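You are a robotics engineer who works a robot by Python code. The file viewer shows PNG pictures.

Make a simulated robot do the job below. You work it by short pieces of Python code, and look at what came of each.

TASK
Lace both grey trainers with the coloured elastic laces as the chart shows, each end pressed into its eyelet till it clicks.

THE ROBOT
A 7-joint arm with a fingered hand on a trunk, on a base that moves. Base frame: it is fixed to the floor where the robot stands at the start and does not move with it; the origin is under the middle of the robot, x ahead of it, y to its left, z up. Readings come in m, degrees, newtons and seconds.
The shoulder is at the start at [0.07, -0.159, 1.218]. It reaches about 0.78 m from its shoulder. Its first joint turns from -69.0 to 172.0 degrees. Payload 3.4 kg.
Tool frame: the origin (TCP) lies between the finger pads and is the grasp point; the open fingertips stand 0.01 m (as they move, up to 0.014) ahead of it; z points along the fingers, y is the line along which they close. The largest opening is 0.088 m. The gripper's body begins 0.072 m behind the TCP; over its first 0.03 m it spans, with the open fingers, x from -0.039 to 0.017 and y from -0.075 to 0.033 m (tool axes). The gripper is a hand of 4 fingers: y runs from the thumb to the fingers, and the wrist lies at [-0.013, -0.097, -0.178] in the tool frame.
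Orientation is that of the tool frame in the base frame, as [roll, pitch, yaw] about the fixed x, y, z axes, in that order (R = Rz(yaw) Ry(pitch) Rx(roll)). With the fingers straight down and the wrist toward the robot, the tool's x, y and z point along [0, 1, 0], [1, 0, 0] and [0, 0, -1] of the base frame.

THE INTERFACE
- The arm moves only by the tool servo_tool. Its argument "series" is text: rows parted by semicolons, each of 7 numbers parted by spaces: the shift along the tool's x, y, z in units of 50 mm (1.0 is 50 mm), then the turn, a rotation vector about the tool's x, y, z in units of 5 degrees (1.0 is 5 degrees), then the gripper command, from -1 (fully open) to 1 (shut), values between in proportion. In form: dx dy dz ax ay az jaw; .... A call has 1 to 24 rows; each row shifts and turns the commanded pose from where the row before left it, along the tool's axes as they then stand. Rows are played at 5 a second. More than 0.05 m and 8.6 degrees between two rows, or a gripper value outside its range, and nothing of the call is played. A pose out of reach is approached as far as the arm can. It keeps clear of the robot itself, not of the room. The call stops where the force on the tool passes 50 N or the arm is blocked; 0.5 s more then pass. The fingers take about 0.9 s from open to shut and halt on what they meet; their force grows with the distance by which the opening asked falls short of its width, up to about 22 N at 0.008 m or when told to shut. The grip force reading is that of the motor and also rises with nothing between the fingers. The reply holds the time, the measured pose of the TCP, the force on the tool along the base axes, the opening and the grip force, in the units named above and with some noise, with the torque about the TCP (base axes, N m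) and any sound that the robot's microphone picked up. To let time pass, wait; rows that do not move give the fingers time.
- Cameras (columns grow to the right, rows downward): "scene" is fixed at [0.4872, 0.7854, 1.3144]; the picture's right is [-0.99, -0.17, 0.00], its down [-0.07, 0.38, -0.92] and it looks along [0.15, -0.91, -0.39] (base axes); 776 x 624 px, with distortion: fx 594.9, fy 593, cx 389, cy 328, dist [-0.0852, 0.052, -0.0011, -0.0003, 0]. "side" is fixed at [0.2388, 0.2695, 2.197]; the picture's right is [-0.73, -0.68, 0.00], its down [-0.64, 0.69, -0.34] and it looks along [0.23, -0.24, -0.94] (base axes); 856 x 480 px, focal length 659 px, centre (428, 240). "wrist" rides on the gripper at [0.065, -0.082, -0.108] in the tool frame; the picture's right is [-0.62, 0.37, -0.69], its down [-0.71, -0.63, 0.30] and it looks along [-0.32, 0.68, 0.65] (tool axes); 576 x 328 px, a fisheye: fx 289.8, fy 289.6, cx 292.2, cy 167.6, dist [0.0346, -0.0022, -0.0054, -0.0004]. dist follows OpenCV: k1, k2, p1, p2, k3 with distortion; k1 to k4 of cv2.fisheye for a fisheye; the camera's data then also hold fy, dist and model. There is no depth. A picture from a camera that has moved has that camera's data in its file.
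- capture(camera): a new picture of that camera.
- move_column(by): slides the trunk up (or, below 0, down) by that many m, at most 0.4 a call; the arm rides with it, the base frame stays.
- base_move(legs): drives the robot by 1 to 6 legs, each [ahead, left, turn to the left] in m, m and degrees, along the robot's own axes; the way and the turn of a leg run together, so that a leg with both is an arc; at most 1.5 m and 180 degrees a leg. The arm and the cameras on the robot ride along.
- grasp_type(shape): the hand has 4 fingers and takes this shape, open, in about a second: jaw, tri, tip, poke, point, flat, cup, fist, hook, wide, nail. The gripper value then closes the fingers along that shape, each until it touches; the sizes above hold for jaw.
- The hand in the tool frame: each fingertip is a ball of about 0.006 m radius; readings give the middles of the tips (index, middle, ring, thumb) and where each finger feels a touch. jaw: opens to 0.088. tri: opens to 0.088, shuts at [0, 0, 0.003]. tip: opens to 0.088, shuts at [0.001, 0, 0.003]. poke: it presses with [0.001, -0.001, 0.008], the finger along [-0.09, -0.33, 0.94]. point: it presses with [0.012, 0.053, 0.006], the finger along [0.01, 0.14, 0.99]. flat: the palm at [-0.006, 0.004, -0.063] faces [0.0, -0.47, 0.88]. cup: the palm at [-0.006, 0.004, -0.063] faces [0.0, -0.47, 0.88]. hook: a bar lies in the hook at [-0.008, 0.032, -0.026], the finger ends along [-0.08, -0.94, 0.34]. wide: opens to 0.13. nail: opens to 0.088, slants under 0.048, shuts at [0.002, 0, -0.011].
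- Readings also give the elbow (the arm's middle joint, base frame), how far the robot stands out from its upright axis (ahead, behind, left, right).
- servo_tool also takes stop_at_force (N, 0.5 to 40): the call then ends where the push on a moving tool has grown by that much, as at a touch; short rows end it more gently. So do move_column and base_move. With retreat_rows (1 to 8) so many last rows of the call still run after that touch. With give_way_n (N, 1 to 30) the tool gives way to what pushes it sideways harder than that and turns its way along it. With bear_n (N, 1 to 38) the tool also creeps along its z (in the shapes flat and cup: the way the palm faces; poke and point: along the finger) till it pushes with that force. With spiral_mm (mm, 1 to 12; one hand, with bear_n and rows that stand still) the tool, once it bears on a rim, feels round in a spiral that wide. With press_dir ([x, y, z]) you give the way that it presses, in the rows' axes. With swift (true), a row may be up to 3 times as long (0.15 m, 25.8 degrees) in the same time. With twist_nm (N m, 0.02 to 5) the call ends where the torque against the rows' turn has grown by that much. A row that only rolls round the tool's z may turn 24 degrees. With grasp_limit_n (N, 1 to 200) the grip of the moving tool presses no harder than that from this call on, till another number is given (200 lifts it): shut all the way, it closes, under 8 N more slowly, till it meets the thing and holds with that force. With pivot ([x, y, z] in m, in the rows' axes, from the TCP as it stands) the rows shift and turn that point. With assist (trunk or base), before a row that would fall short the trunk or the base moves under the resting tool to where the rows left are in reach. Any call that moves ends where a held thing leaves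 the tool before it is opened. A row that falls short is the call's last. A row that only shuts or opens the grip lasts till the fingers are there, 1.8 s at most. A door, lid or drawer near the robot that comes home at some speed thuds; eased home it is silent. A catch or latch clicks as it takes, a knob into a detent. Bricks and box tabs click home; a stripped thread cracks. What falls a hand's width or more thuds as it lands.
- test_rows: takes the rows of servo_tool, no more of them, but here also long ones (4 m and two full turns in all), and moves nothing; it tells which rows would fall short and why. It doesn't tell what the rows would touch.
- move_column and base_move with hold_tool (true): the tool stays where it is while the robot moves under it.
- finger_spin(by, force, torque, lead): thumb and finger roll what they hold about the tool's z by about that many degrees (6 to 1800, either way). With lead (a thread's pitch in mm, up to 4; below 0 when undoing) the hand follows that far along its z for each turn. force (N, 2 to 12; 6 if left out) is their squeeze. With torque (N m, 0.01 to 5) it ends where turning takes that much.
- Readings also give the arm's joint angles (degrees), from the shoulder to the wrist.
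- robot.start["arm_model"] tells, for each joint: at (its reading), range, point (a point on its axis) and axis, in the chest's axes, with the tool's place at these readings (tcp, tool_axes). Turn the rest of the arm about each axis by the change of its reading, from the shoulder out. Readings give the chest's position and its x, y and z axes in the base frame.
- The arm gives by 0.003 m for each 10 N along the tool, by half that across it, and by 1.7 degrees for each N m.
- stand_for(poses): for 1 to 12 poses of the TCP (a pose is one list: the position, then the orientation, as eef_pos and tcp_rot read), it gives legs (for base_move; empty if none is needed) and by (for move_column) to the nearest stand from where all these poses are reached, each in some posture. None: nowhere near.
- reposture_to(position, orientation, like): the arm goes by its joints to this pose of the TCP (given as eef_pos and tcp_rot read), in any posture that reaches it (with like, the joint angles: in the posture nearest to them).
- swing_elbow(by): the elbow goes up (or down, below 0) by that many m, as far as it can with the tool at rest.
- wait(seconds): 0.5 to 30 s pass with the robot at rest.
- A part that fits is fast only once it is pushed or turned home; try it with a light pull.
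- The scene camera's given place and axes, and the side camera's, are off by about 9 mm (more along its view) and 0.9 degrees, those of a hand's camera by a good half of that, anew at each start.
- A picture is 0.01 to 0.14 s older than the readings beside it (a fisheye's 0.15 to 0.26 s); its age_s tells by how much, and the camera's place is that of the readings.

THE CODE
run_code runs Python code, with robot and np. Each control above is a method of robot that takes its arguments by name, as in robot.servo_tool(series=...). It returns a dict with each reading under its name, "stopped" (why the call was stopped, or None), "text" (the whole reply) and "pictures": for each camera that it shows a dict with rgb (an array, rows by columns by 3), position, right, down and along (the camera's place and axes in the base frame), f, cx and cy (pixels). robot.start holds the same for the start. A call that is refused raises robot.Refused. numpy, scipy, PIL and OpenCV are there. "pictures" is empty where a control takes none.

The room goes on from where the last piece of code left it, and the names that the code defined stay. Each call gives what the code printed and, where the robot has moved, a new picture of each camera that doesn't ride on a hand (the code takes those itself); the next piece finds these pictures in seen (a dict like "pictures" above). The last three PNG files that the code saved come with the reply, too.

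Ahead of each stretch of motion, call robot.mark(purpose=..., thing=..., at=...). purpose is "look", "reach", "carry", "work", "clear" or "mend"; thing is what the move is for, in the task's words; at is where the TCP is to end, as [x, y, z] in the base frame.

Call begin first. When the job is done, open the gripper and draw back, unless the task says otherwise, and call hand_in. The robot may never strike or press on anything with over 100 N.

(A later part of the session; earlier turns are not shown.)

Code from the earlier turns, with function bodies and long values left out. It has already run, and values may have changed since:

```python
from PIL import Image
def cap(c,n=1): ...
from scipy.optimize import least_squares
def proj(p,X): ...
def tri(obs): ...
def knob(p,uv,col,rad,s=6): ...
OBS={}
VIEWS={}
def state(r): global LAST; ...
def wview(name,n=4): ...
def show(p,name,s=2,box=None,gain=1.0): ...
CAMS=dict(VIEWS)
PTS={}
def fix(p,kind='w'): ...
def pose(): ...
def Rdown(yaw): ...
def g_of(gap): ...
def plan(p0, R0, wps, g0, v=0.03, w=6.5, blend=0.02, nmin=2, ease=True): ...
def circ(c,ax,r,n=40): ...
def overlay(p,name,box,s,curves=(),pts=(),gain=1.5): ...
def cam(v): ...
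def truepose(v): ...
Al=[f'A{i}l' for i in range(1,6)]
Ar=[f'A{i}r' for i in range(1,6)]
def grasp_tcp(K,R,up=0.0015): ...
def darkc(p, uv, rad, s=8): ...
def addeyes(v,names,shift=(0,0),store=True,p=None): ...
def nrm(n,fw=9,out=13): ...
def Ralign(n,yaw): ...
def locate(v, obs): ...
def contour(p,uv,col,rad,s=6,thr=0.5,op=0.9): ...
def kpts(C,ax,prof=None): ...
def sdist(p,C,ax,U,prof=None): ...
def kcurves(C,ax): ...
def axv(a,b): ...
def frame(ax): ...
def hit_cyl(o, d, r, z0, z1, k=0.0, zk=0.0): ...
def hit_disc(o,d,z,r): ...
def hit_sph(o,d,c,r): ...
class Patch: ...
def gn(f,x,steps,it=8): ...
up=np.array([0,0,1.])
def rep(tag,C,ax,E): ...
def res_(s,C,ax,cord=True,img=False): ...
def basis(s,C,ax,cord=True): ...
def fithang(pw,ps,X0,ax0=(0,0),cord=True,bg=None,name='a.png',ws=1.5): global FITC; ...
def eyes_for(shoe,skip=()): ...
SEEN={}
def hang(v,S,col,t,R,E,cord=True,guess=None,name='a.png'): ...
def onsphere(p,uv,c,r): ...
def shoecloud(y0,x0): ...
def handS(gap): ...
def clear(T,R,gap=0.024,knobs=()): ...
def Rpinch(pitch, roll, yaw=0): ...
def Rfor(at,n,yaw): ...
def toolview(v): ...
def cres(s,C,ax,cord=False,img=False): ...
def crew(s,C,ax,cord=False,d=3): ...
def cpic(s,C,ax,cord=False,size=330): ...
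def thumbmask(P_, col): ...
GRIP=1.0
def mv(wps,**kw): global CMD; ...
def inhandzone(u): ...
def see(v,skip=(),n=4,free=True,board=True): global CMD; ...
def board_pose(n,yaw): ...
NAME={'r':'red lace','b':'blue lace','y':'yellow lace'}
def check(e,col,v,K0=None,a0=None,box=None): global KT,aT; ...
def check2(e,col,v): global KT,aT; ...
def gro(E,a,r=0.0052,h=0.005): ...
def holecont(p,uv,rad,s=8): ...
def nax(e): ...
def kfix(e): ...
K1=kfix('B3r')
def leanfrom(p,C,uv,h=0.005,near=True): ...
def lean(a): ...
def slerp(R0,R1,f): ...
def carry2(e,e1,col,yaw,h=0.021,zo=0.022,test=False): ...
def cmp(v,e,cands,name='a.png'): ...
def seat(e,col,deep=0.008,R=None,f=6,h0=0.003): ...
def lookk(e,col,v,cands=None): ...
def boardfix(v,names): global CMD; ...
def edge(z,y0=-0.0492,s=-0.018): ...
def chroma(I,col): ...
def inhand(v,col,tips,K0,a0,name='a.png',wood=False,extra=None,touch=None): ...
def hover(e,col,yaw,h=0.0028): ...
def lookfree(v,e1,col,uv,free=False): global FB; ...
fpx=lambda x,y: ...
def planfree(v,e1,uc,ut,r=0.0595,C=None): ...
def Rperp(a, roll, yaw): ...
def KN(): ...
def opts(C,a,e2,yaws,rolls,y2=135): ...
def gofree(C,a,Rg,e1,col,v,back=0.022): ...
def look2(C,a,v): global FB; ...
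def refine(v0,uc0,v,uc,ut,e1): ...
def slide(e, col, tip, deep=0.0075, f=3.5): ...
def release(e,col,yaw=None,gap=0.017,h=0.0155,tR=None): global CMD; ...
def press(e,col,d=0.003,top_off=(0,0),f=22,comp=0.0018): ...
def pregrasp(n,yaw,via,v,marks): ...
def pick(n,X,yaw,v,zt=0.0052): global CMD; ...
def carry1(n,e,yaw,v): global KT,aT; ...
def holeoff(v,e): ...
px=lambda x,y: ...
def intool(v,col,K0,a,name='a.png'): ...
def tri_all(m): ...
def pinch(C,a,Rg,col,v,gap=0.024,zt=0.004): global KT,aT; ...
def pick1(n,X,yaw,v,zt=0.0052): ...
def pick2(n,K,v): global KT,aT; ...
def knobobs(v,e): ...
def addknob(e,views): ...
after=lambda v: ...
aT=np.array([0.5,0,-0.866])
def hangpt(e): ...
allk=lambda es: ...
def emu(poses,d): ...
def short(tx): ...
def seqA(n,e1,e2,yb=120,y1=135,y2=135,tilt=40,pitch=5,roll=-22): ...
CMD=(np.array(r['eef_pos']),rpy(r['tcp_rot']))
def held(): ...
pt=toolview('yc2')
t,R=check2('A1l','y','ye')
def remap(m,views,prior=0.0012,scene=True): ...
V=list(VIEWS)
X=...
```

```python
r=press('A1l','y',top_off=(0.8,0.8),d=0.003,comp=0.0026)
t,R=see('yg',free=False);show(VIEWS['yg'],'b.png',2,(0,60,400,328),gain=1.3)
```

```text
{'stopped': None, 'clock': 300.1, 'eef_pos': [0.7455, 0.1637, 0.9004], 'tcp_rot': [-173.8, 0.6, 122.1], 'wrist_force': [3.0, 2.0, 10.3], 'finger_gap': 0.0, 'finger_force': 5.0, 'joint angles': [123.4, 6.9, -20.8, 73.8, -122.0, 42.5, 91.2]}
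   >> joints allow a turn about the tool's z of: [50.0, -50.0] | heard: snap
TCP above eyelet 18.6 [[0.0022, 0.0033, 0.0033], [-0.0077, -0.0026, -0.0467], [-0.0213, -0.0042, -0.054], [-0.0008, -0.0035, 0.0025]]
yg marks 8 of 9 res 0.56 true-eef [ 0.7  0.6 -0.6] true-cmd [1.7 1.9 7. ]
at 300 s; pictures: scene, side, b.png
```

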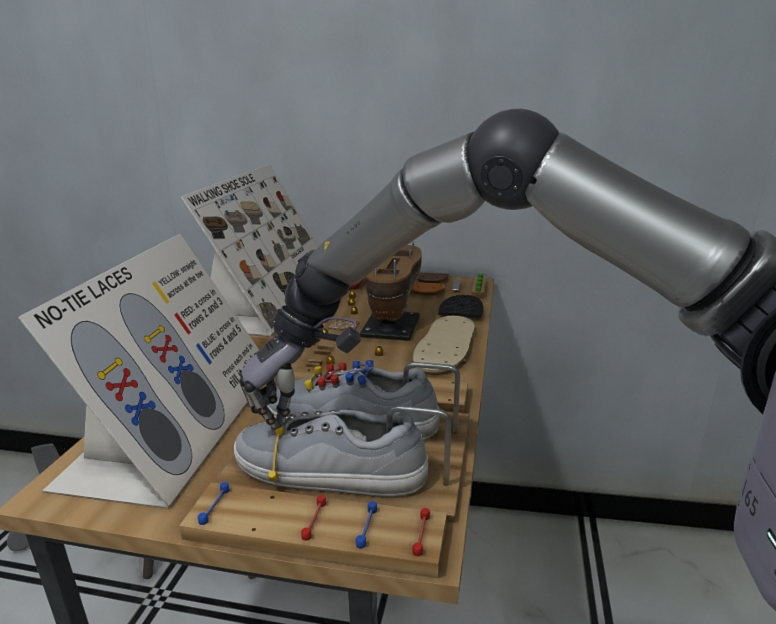

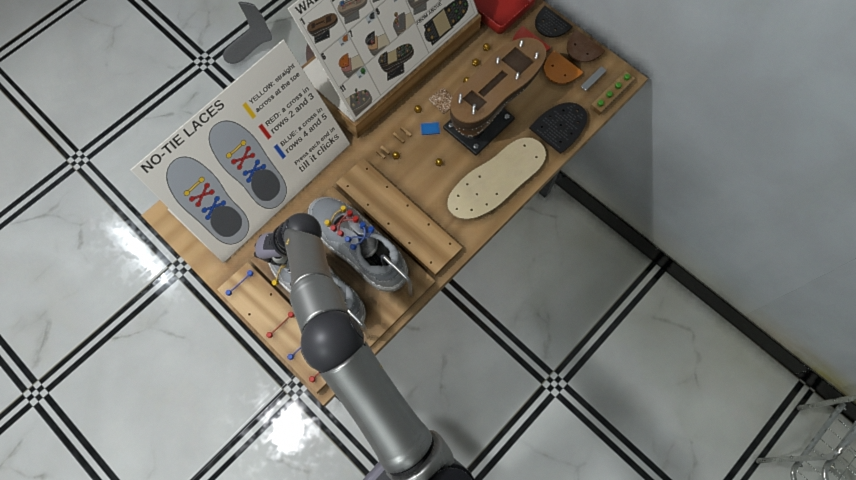

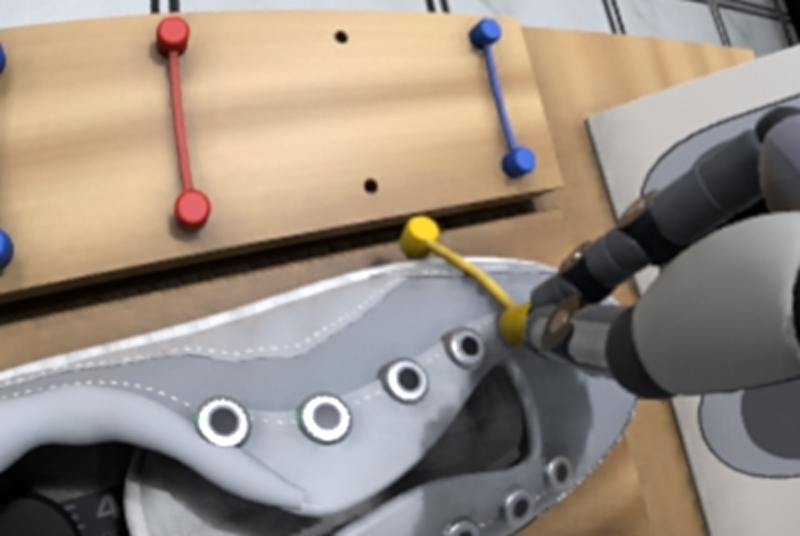

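```python
def two(v,C,a,name='a.png',s=12):
    p=cam(v);q=fix(CAMS['s_'+v],'sc');u=proj(p,C)[0];w=proj(q,C)[0];global FB,SB
    FB=np.array([int(u[0])-16,int(u[1])-16]);SB=np.array([int(w[0])-11,int(w[1])-10]);cs=kcurves(C,a)
    def g(im):
        for i in range(0,im.shape[0],80): im[i,::6]=255;im[::6,i]=255
        return im
    top=np.hstack([g(overlay(p,None,(*FB,*(FB+33)),12,gain=1.5)),overlay(p,None,(*FB,*(FB+33)),12,cs,gain=1.5)])
    bot=np.hstack([g(overlay(q,None,(*SB,*(SB+22)),18,gain=1.3)),overlay(q,None,(*SB,*(SB+22)),18,cs,gain=1.3)])
    Image.fromarray(np.vstack([top,bot])).save(name)
def fit2(v,col,X0,a0=(0,0)):
    p=cam(v);q=fix(CAMS['s_'+v],'sc')
    Ps=[Patch(p,proj(p,X0)[0],17,S=3,sig=0.95),Patch(q,proj(q,X0-[0,0,0.002])[0],11,S=5,sig=0.75)]
    for P_ in Ps:
        P_.c=np.maximum(chroma(P_.I,col)-(12 if col=='y' else 0),0);P_.sc=np.percentile(P_.c,95)/100;P_.mask=np.ones(P_.n**2)
    def cordmask(P_,cam_,C,K1):
        pts=C+(K1-C)/np.linalg.norm(K1-C)*np.linspace(0.0065,0.03,30)[:,None];uv=proj(cam_,pts);yy,xx=np.mgrid[:P_.n,:P_.n];U=np.c_[xx.ravel()+P_.x0,yy.ravel()+P_.y0]
        d=np.linalg.norm(U[:,None]-uv[None],axis=2).min(1);return (d>0.0036*cam_['f']/np.linalg.norm(C-cam_['position'])).astype(float)
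    x=np.r_[X0,a0]
    f=lambda x:np.r_[cres(Ps[0],x[:3],axv(*x[3:5]))/Ps[0].sc/14,1.5*cres(Ps[1],x[:3],axv(*x[3:5]))/Ps[1].sc/14]
    for it in range(3):
        for P_,c_ in zip(Ps,(p,q)): P_.mask=cordmask(P_,c_,x[:3],K1);crew(P_,x[:3],axv(*x[3:5]),d=6 if it==0 else 3)
        x=gn(f,x,[0.0002]*3+[0.03]*2,8)
    return x[:3],axv(*x[3:5]),float((f(x)**2).sum())
def lookfreeA(v,e1,col,uv=None,C0=None,free=False):
    global K1
    see(v,free=free,n=6);CAMS['s_'+v]=cap('scene',6);p=cam(v);q=fix(CAMS['s_'+v],'sc');K1=kfix(e1)
    if uv is None: uv=proj(p,C0)[0]
    k=knob(p,uv,col,9.5);k=knob(p,k[0],col,9.5);X=onsphere(p,k[0],K1,0.059) if C0 is None else C0;ks=knob(q,proj(q,X)[0],col,5.2);X,res=tri([(p,k[0]),(q,ks[0])]);print('tri',X,res)
    fits=sorted([fit2(v,col,X,a0) for a0 in [(0,0),(0,-0.4),(-0.3,-0.3),(0.3,-0.3)]],key=lambda x:x[2]);print([(lean(f_[1]).tolist(),round(f_[2])) for f_ in fits])
    C,a,_=fits[0];print(C,'lean',lean(a),'cord',round(np.linalg.norm(C-K1)*1000,1));two(v,C,a);return C,a
fpx=lambda x,y,s=12:FB+np.array([x,y])/s-0.5
C,a=lookfreeA('yh','A1l','y',(210,177))
```

```text
yh marks 8 of 9 res 0.6 true-eef [ 0.7  0.7 -0.6] true-cmd [1.7 2.  7. ]
tri [0.7466 0.199  0.835 ] [array([ 0.4, -0.1]), array([0.2, 0.1])]
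[([1.0, 26.0], 94), ([2.0, 26.0], 95), ([-0.0, 25.0], 99), ([-32.0, 20.0], 172)]
[0.7449 0.1978 0.8375] lean [ 1. 26.] cord 60.7
at 300 s; pictures: a.png
```

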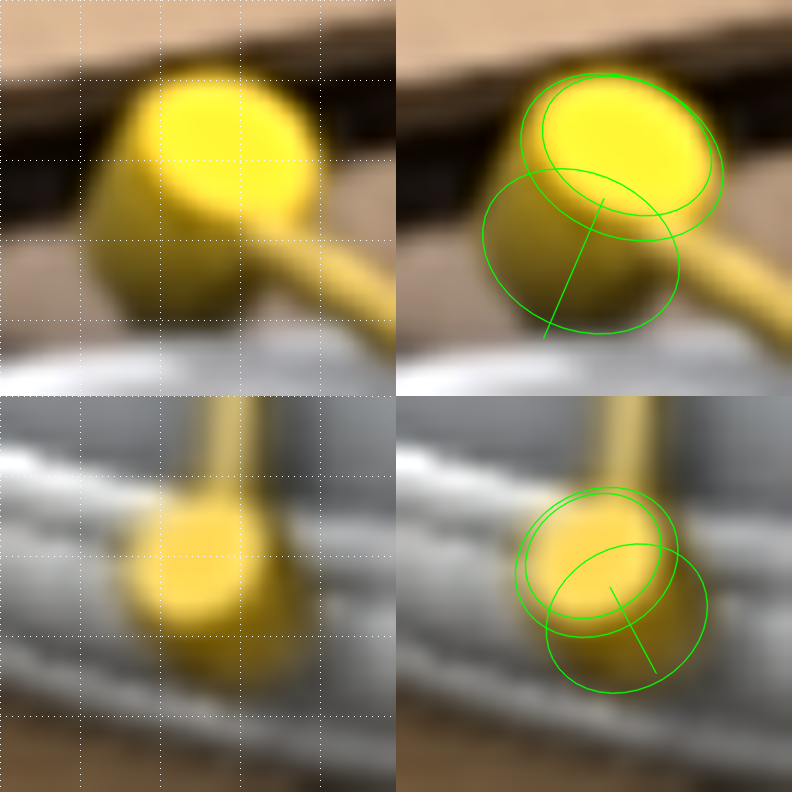

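```python
def pathclear(wps,gap=None,skip=1,**kw):
    p0,R0=CMD;w=[(x,(Rdown(b) if np.isscalar(b) else b),(GRIP if c is None else c)) for x,b,c in wps];seq=plan(p0,R0,w,GRIP,0.004,2,kw.get('blend',0.01),2,False);best={}
    for T,R,g in seq[skip:]:
        for k,x in clear(T,R,(1-g)*0.044 if gap is None else gap,KN()).items(): best[k]=min(best.get(k,999),x)
    return {k:x for k,x in best.items() if x<(15 if k in('cam','palm','palm2','cuff','wrist') else 7)}
def gofree(C,a,Rg,e1,col,v,back=0.02,test=False):
    so=-1 if e1[2]=='r' else 1
    Tg=C-Rg@[0.0003,-0.001,0.004];Tp=Tg-Rg[:,2]*back+[0,so*0.002,0];T,R=CMD;n=nax(e1);Tm=np.array(LAST['eef_pos'])
    T1=T+n*((Tm-T)@n+0.008)
    wps=[(T1,R,1.0),(np.array([0.5*(Tp[0]+T1[0]),Tp[1]+so*0.006,max(T1[2]-0.005,Tp[2]+0.03)]),slerp(R,Rg,0.65),g_of(0.02)),(Tp,Rg,g_of(0.025))]
    print('path',pathclear(wps,skip=5),'end',{k:x for k,x in clear(Tg,Rg,0.024,KN()).items() if x<12},(Rg.T@a).round(2))
    rt=mv(wps+[(Tg,Rg,0.5)],v=0.014,w=6.5,blend=0.01,test=True)['text']
    if test or not rt.startswith('every'): print(short(rt));return
    robot.mark(purpose='reach',thing=NAME[col],at=Tg.tolist())
    mv(wps,v=0.014,w=6.5,blend=0.01);return True
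for yw in (-6,-2,2): gofree(C,a,Rpinch(0,-25,yw),'A1l','y','yi',test=True)
```

```text
path {} end {'itip': 6, 'ttip': 5, 'tip': 11} [ 0.02 -0.03 -1.  ]
9,10:body
path {} end {'itip': 7, 'ttip': 4, 'tip': 10} [ 0.03 -0.   -1.  ]
ok
path {} end {'itip': 8, 'ttip': 3, 'tip': 8} [ 0.02  0.03 -1.  ]
ok
at 300 s; pictures: scene, side
```

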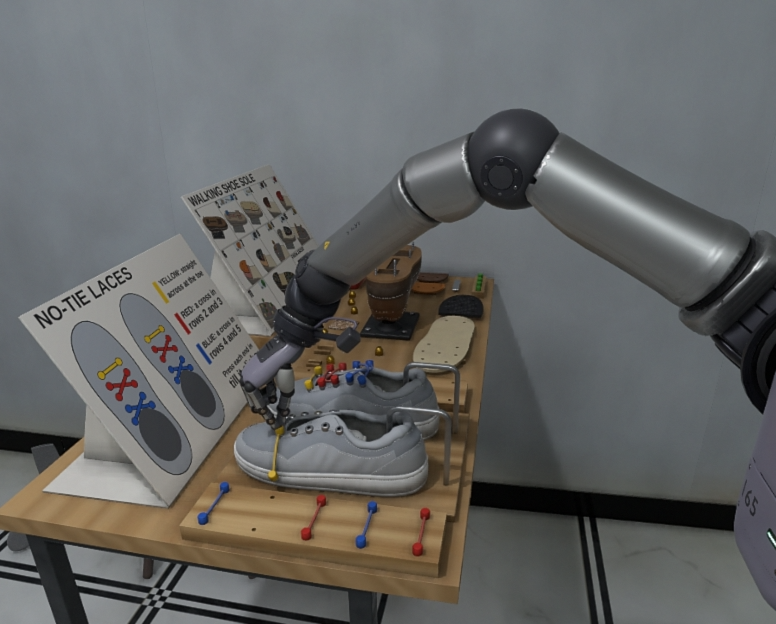

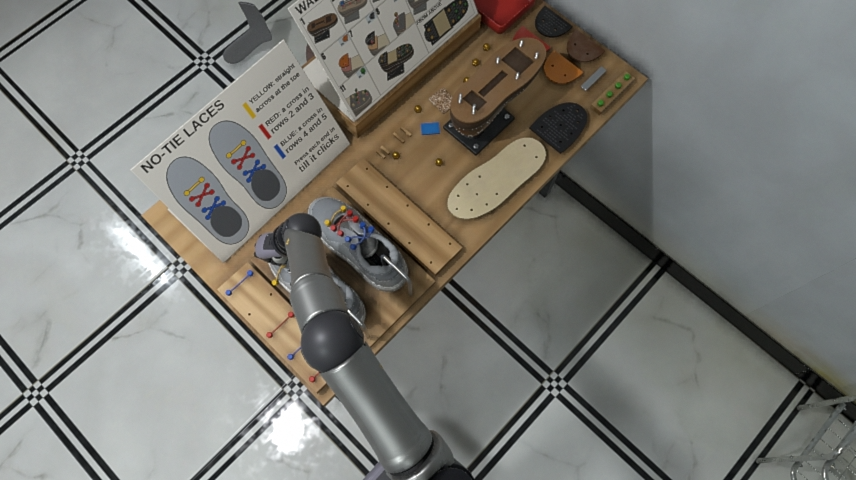

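```python
import inspect
Rg=Rpinch(0,-25,-1)
ok=gofree(C,a,Rg,'A1l','y','yi')
if ok:
    C,a=lookfreeA('yi2','A1l','y',C0=C,free=True)
    show(VIEWS['yi2'],'b.png',2,(0,60,400,328),gain=1.3)
```

```text
path {} end {'itip': 7, 'ttip': 4, 'tip': 10} [ 0.03  0.   -1.  ]
{'stopped': None, 'clock': 303.2, 'eef_pos': [0.7448, 0.2098, 0.8611], 'tcp_rot': [179.9, 24.8, 89.2], 'wrist_force': [0.4, 0.1, -0.1], 'finger_gap': 0.026, 'finger_force': 0.0, 'joint angles': [124.7, -9.6, -7.5, 92.0, -103.4, -13.5, 99.3]}
   >> joints allow a turn about the tool's z of: [110.0, -100.0]
yi2 marks 4 of 4 res 0.47 true-eef [ 1.1 -0.5 -0. ] true-cmd [-0.2 -0.3  1.7]
tri [0.7447 0.1973 0.8369] [array([-0.1, -0.1]), array([ 0. , -0.1])]
[([-12.0, 35.0], 71), ([-18.0, 36.0], 98), ([15.0, -6.0], 244), ([5.0, -28.0], 354)]
[0.7454 0.1961 0.8363] lean [-12.  35.] cord 60.7
at 303 s; pictures: scene, side, a.png, b.png
```

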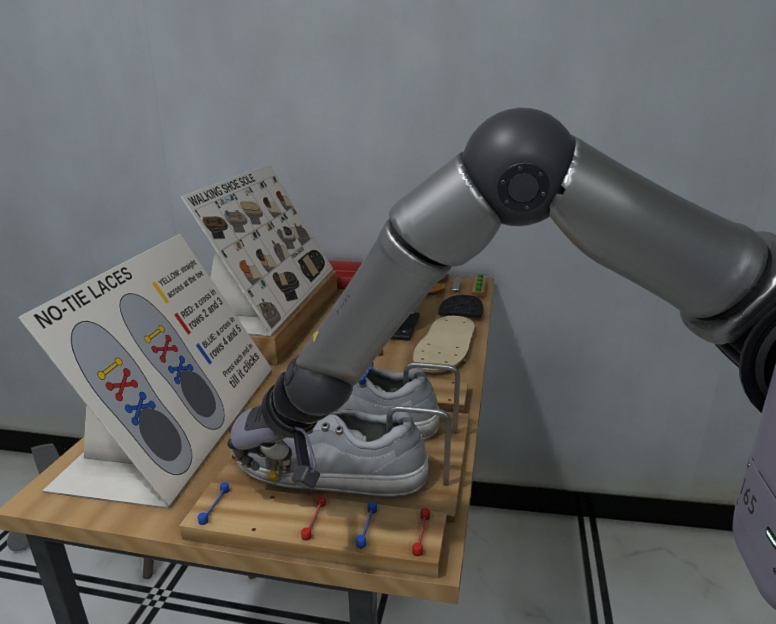

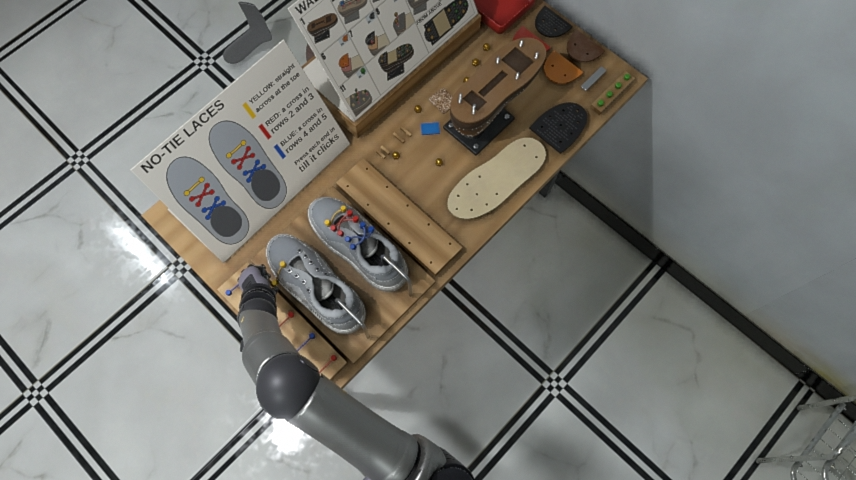

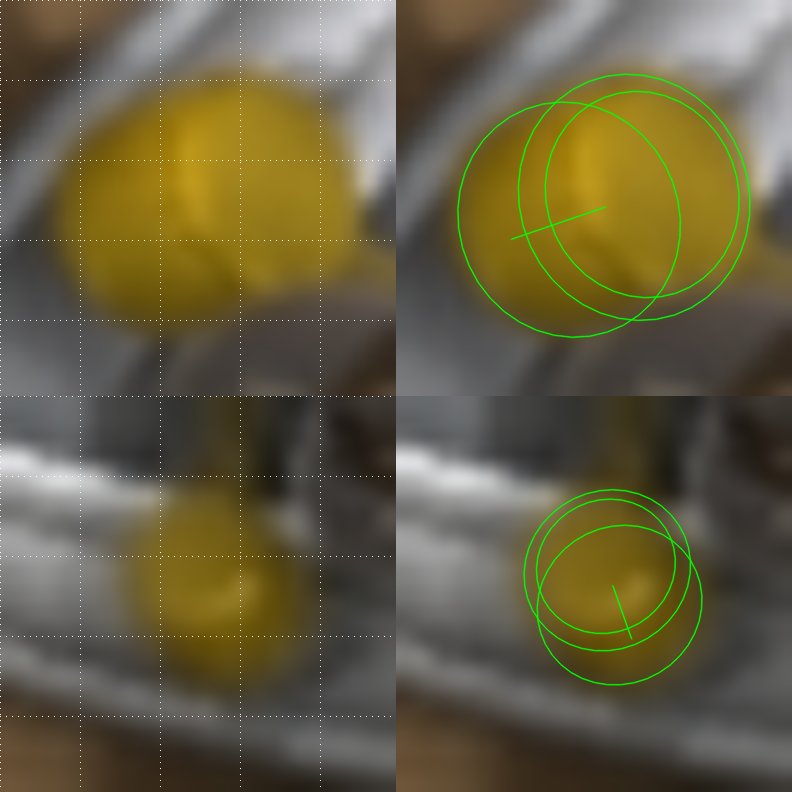

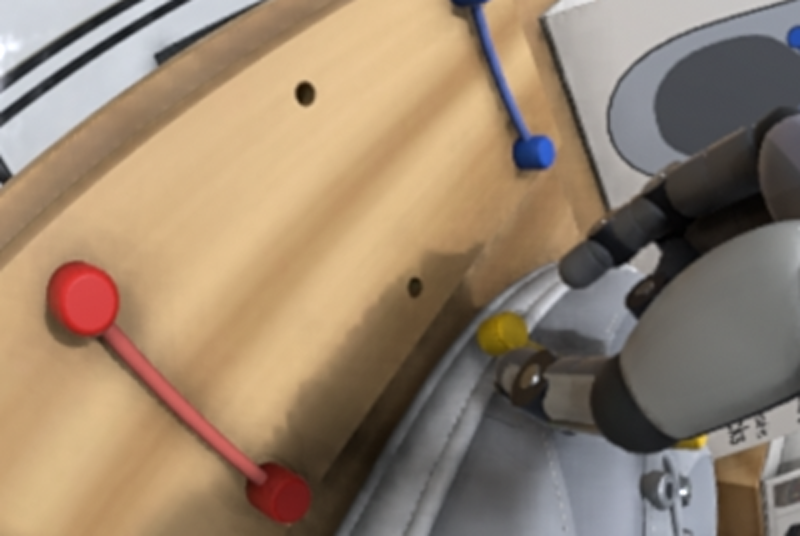

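```python
C=np.array([0.7451,0.1967,0.8366]);a=leanfrom(-8,32) if len(inspect.signature(leanfrom).parameters)==2 else None
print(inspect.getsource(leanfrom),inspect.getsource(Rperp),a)
opts(C,a,'A1r',[-1,3],[-22,-25,-28],y2=125)
```

```text
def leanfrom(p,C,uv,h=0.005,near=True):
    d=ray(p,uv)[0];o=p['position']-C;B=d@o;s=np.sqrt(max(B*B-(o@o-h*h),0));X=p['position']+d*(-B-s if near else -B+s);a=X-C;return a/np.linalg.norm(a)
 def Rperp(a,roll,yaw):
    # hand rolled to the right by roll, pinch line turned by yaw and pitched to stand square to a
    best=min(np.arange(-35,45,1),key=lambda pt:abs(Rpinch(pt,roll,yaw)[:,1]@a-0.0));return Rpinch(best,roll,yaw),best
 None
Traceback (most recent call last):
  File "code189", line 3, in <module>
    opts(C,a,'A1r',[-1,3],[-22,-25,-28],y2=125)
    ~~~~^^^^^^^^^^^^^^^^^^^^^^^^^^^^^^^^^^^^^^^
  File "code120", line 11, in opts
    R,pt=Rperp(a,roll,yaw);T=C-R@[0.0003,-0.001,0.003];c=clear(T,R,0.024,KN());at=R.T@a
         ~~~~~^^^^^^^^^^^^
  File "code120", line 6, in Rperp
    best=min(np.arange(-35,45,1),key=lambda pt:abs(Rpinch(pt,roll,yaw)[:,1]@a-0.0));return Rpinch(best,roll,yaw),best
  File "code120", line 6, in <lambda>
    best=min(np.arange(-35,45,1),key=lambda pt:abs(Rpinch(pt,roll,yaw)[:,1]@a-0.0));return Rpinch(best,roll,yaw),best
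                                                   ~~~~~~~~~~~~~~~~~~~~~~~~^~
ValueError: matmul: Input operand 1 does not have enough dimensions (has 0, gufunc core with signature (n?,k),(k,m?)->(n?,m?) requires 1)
at 303 s; pictures: none, as the robot has not moved
```

```python
def unlean(lx,ly):
    a=np.array([np.tan(np.radians(lx)),np.tan(np.radians(ly)),1.]);return a/np.linalg.norm(a)
a=unlean(-8,32);print(a,lean(a))
opts(C,a,'A1r',[-1,3,8],[-22,-25,-28],y2=125)
two('yi2',C,a)
```

```text
[-0.1183  0.5262  0.8421] [-8. 32.]
-1 -22 pitch 9 {'itip': 6, 'ttip': 2, 'tip': 7} [ 0.17  0.01 -0.99] | {'itip': 5, 'ttip': 4}
-1 -25 pitch 9 {'itip': 6, 'ttip': 2, 'tip': 8} [ 0.12  0.01 -0.99] | {'itip': 5, 'ttip': 4}
-1 -28 pitch 9 {'itip': 6, 'ttip': 2, 'tip': 8} [ 0.06  0.01 -1.  ] | {'itip': 5, 'ttip': 4}
3 -22 pitch 6 {'itip': 7, 'ttip': 1, 'tip': 5} [ 0.18 -0.   -0.98] | {'itip': 5, 'ttip': 4}
3 -25 pitch 6 {'itip': 7, 'ttip': 1, 'tip': 6} [ 0.12 -0.   -0.99] | {'itip': 5, 'ttip': 4}
3 -28 pitch 6 {'itip': 7, 'ttip': 1, 'tip': 7} [ 0.07 -0.   -1.  ] | {'itip': 5, 'ttip': 4}
8 -22 pitch 3 {'ttip': 0, 'tip': 4} [ 0.18  0.   -0.98] | {'itip': 5, 'ttip': 4}
8 -25 pitch 3 {'ttip': 0, 'tip': 4} [ 0.13  0.   -0.99] | {'itip': 5, 'ttip': 4}
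8 -28 pitch 3 {'ttip': 0, 'tip': 5} [ 0.08  0.   -1.  ] | {'itip': 5, 'ttip': 4}
at 303 s; pictures: a.png
```

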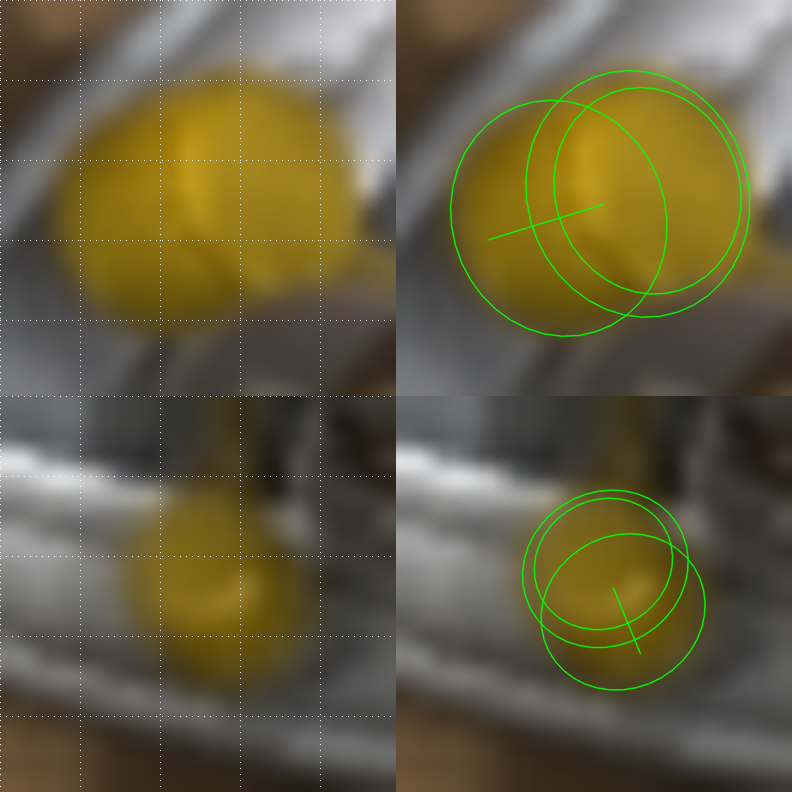

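```python
Rg=Rpinch(7,-26,-2)
Tg=C-Rg@[0.0003,-0.001,0.004]
print(clear(Tg,Rg,0.022,KN()),Rg.T@a)
rt=mv([(Tg,Rg,0.5)],v=0.007,test=True)['text'];print(short(rt))
if rt.startswith('every'): r=pinch(C,a,Rg,'y','yj',gap=0.022);print(r.get('touch'))
```

```text
{'itip': 6, 'idip': 14, 'ipip': 33, 'imcp': 61, 'ttip': 3, 'tip': 9, 'tmcp': 25, 'tbase': 42, 'mid': 25, 'ring': 23, 'midk': 22, 'ringk': 16, 'palm': 44, 'palm2': 59, 'cuff': 66, 'wrist': 97, 'cam': 56} [ 0.0952 -0.033  -0.9949]
ok
{'itip': 6, 'ttip': 3, 'tip': 9} [ 0.1  -0.03 -0.99]
{'stopped': None, 'clock': 304.6, 'eef_pos': [0.745, 0.1994, 0.8401], 'tcp_rot': [172.2, 25.7, 84.7], 'wrist_force': [-0.3, -0.4, 0.3], 'finger_gap': 0.0242, 'finger_force': 0.0, 'joint angles': [121.5, -0.8, -0.1, 94.8, -129.5, -29.2, 119.2]}
   >> joints allow a turn about the tool's z of: [110.0, -120.0]
knob in tool [-0.5  0.1  4. ]
{'stopped': None, 'clock': 306.2, 'eef_pos': [0.7452, 0.1992, 0.8401], 'tcp_rot': [172.3, 25.7, 84.8], 'wrist_force': [0.5, 0.0, -0.6], 'finger_gap': 0.0082, 'finger_force': 5.9, 'joint angles': [121.5, -0.8, -0.1, 94.8, -129.4, -29.1, 119.1]}
   >> mean force: [0.21, 0.19, -0.03] | touch: [[0.0005, 0.0062, 0.0025], -, -, [-0.0004, -0.0064, 0.0028]] | joints allow a turn about the tool's z of: [110.0, -120.0]
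[[0.0007, 0.0101, 0.0034], [-0.0066, -0.0035, -0.0448], [-0.021, -0.0061, -0.051], [-0.0004, -0.0102, 0.0022]] dx 0
[[0.0005, 0.0062, 0.0025], None, None, [-0.0004, -0.0064, 0.0028]]
at 306 s; pictures: scene, side, b.png, a.png
```

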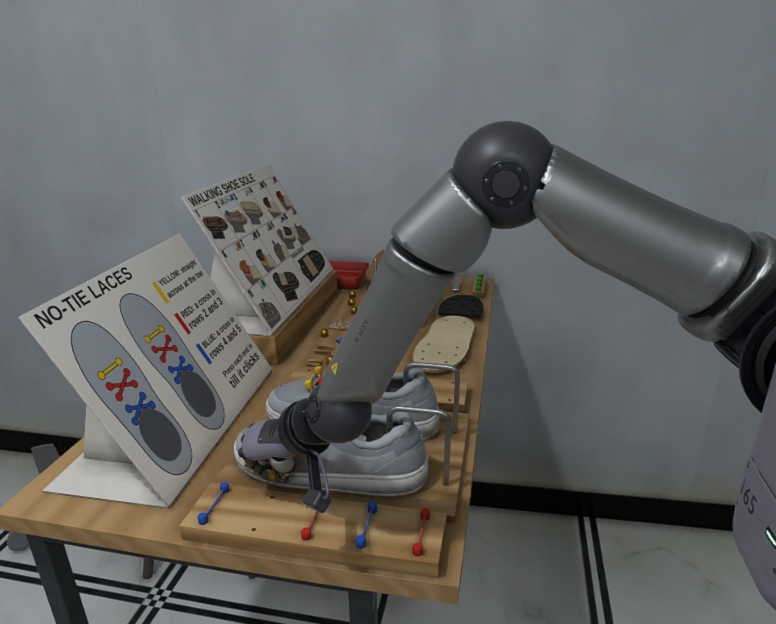

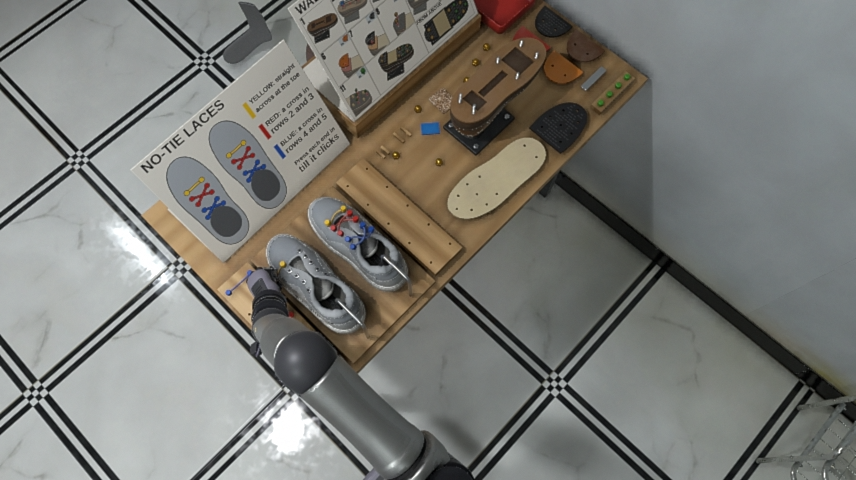

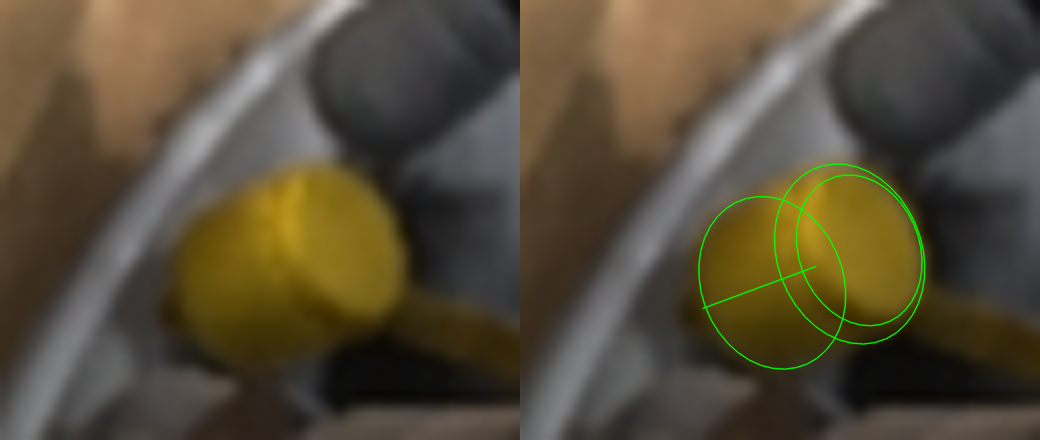

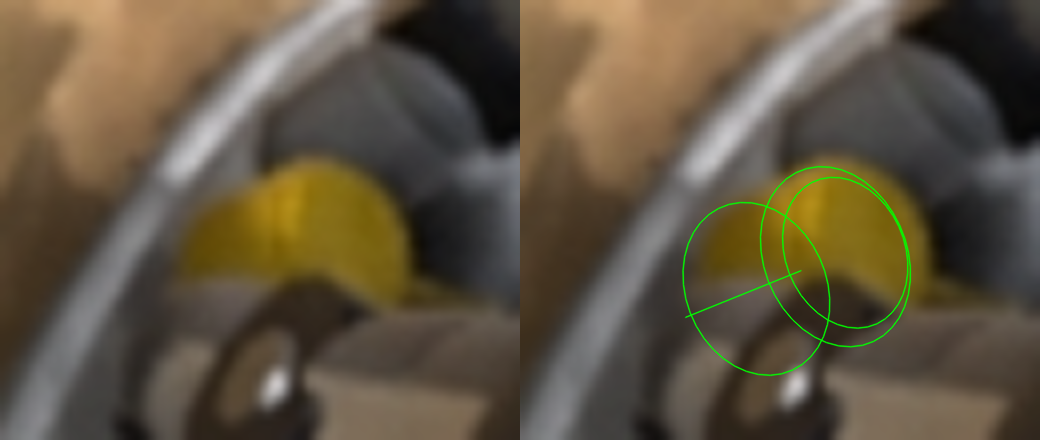

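```python
KT,aT=inhand('yj','y',LAST['fingertips'],np.array([-0.0002,-0.0001,0.0036]),aT,name=None)
for yw in (110,120,130): carry2('A1r','A1l','y',yw,h=0.0195,zo=0.024,test=True)
```

```text
in hand: centre [ 0.2 -0.3  2.6] axis [ 0.15 -0.05 -0.99] tip [-1.8  0.5 16.5] cost 51.2 mid [-0.  -0.1  2.6]
cord [49, 39, 29, 45, 49] clear [('ttip', 9), ('ttip', 26), ('itip', 17), ('ttip', 17), ('ttip', 12)]
every row is in reach
cord [49, 39, 29, 45, 49] clear [('ttip', 9), ('ttip', 25), ('itip', 17), ('ttip', 17), ('ttip', 13)]
every row is in reach
cord [49, 39, 29, 45, 49] clear [('ttip', 9), ('ttip', 25), ('itip', 17), ('ttip', 18), ('itip', 14)]
every row is in reach
at 306 s; pictures: scene, side
```

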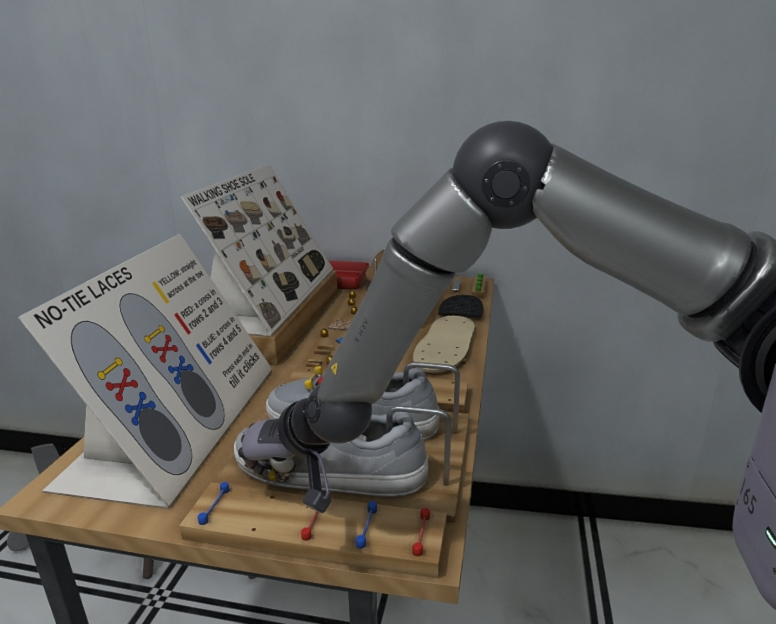

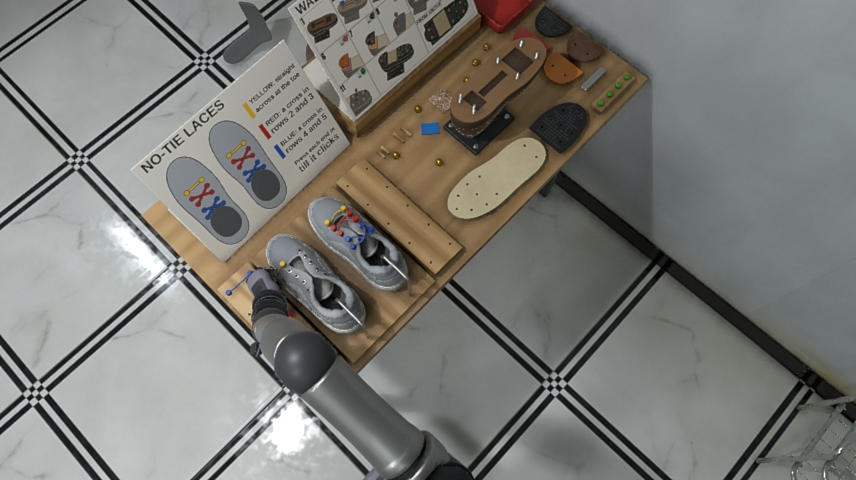

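```python
KT=np.array([0.0,-0.0002,0.003])
r=carry2('A1r','A1l','y',125,h=0.0195,zo=0.024)
t,R=check('A1r','y','yk');holeoff('yk','A1r');print(LAST.get('touch'))
```

```text
cord [49, 39, 29, 45, 49] clear [('ttip', 9), ('ttip', 25), ('itip', 17), ('ttip', 18), ('itip', 14)]
every row is in reach
{'stopped': None, 'clock': 309.9, 'eef_pos': [0.7464, 0.1162, 0.9043], 'tcp_rot': [-174.4, -14.7, 123.9], 'wrist_force': [-0.3, -0.4, 0.6], 'finger_gap': 0.009, 'finger_force': 6.2, 'joint angles': [111.3, 23.6, -11.8, 45.3, -138.8, 65.5, 106.0]}
   >> touch: [[0.0013, 0.0058, 0.0026], -, -, [-0.0002, -0.0066, 0.0028]] | joints allow a turn about the tool's z of: [70.0, -10.0]
[[0.0013, 0.0088, 0.0025], [-0.0074, -0.0025, -0.0488], [-0.0214, -0.0036, -0.0547], [-0.0001, -0.0111, 0.0023]]
yk marks 14 of 14 res 0.94 true-eef [-0.7  0.6 -0.5] true-cmd [-0.2  0.9  0.4]
in hand: centre [ 0.2 -0.2  3.1] axis [ 0.12 -0.04 -0.99] tip [-1.5  0.4 17. ] cost 56.6 mid [ 0.5 -0.4  2.7]
centre rel eyelet [ 1.6 -0.3 19.7] tip [-0.2  0.8  5.8] lean [ 7. -5.]
hole px [-2.6  3.4] contrast 0 off mm [-1.9 -1.3 -1. ]
[[0.0013, 0.0058, 0.0026], None, None, [-0.0002, -0.0066, 0.0028]]
at 310 s; pictures: scene, side, a.png, b.png
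```

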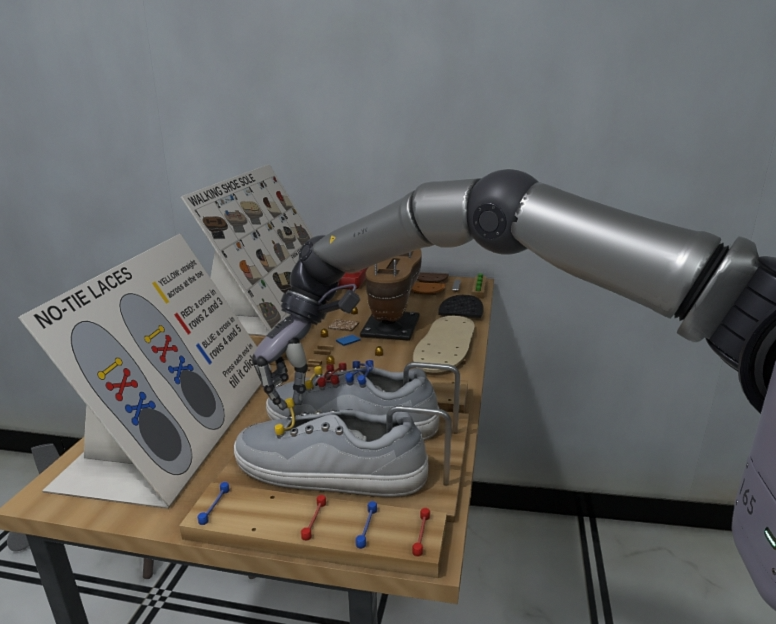

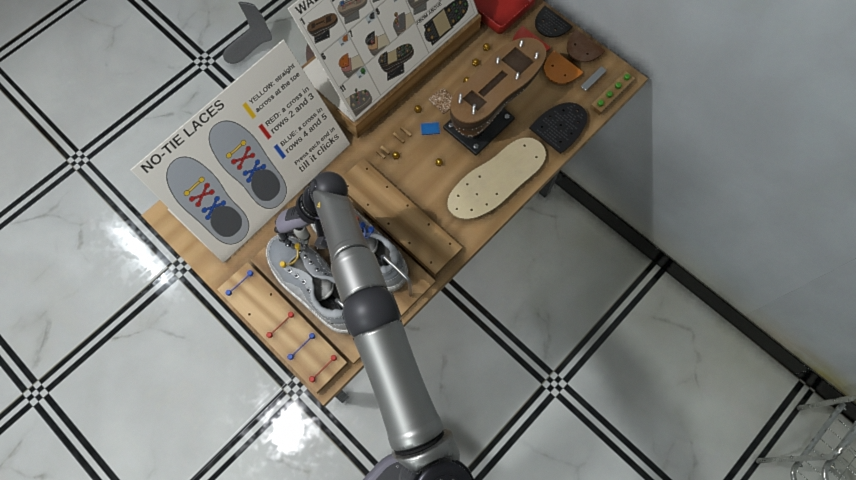

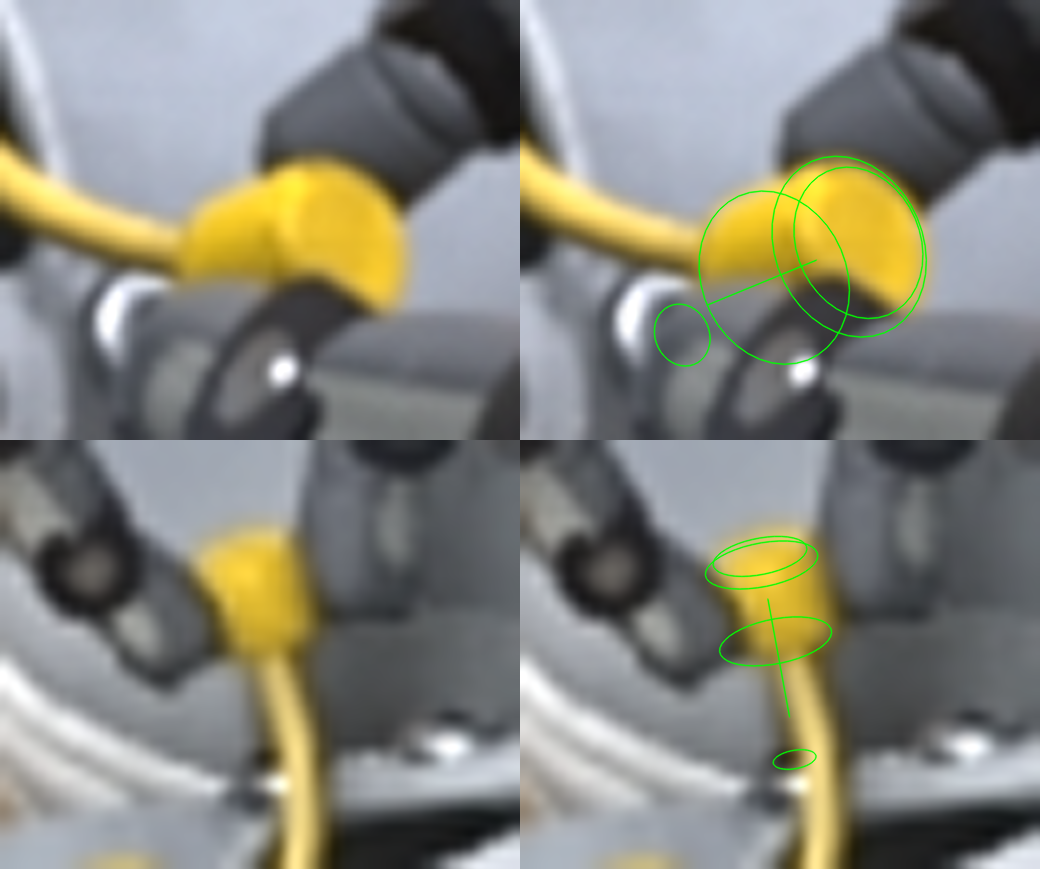

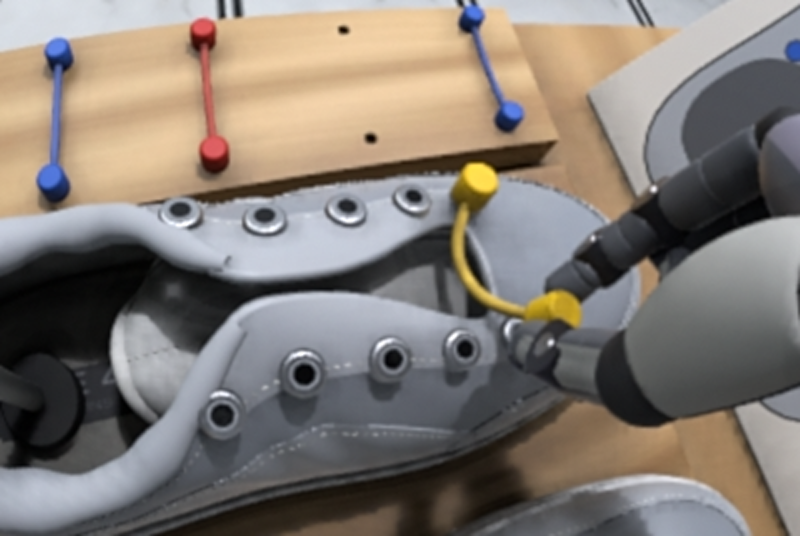

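```python
p=cam('yk');q=fix(CAMS['s_yk'],'sc')
cs=[circ(PTS[e],nax(e),r_) for e in Ar for r_ in (0.0023,0.0052)]
u=proj(p,PTS['A1r'])[0];U=proj(q,PTS['A2r'])[0]
b=(int(u[0])-50,int(u[1])-16,int(u[0])+15,int(u[1])+24);bq=(int(U[0])-26,int(U[1])-12,int(U[0])+39,int(U[1])+14)
Image.fromarray(np.vstack([np.hstack([overlay(p,None,b,9,gain=1.3),overlay(p,None,b,9,cs,gain=1.3)]),np.hstack([overlay(q,None,bq,9,gain=1.3),overlay(q,None,bq,9,cs,gain=1.3)])])).save('a.png')
print({e:PTS[e].round(4) for e in Ar+Al})
```

```text
{'A1r': array([0.7432, 0.1176, 0.8812]), 'A2r': array([0.7231, 0.1179, 0.8876]), 'A3r': array([0.7025, 0.1203, 0.8929]), 'A4r': array([0.6803, 0.122 , 0.8986]), 'A5r': array([0.6599, 0.1183, 0.8988]), 'A1l': array([0.7436, 0.1625, 0.8819]), 'A2l': array([0.7239, 0.1631, 0.888 ]), 'A3l': array([0.7032, 0.1617, 0.8934]), 'A4l': array([0.681 , 0.1611, 0.8992]), 'A5l': array([0.6608, 0.1668, 0.8997])}
at 310 s; pictures: a.png
```

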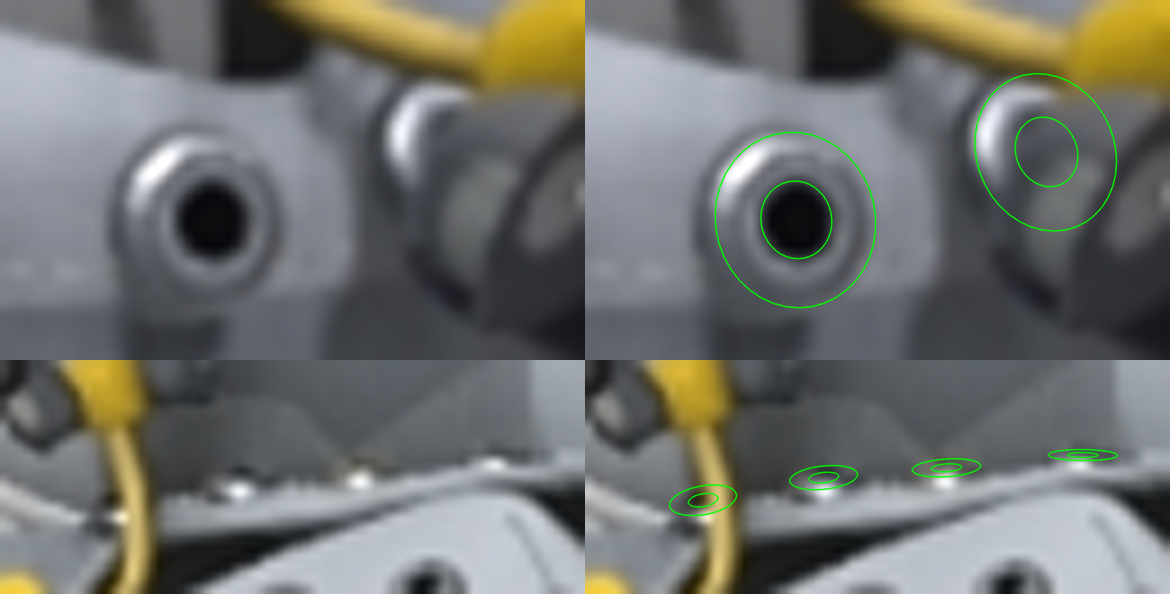

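```python
r=slide('A1r','y',[-0.2,0.7,5.8],deep=0.0075,f=3)
t,R=check2('A1r','y','yl');print(LAST.get('touch'))
```

```text
{'stopped': "stopped in row 6: the force on the tool changed by as much as was asked; the commanded pose now lies on the row's line, as far along as the tool got", 'clock': 311.7, 'eef_pos': [0.7472, 0.1149, 0.8938], 'tcp_rot': [-174.5, -14.8, 124.5], 'wrist_force': [1.8, 1.2, 0.2], 'finger_gap': 0.0094, 'finger_force': 5.8, 'joint angles': [109.3, 23.8, -11.6, 43.8, -138.1, 65.8, 105.3]}
   >> touch: [[0.0015, 0.0061, 0.0028], -, -, [-0.0002, -0.0057, 0.0021]] | joints allow a turn about the tool's z of: [70.0, -10.0] | stopped in row 6: the force on the tool changed by as much as was asked; the commanded pose now lies on the row's line, as far along as the tool got
tip by reading [ 0.6 -0.6 -4.7] [[0.0013, 0.0088, 0.0025], [-0.0074, -0.0025, -0.0488], [-0.0214, -0.0036, -0.0547], [0.0, -0.0098, 0.0024]]
yl marks 14 of 14 res 0.9 true-eef [-0.9  1.2 -0.3] true-cmd [-0.9  1.2 -0.3]
in hand: centre [0.2 0.3 3.3] axis [ 0.1  -0.06 -0.99] tip [-1.3  1.1 17.2] cost 57.1 mid [0.6 0.2 2.4]
centre rel eyelet [ 2.6 -0.7  9.2] along 9.4 tip [ 0.8  0.8 -4.7] lean [ 7. -6.]
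[[0.0015, 0.0061, 0.0028], None, None, [-0.0002, -0.0057, 0.0021]]
at 312 s; pictures: scene, side, a.png, b.png
```

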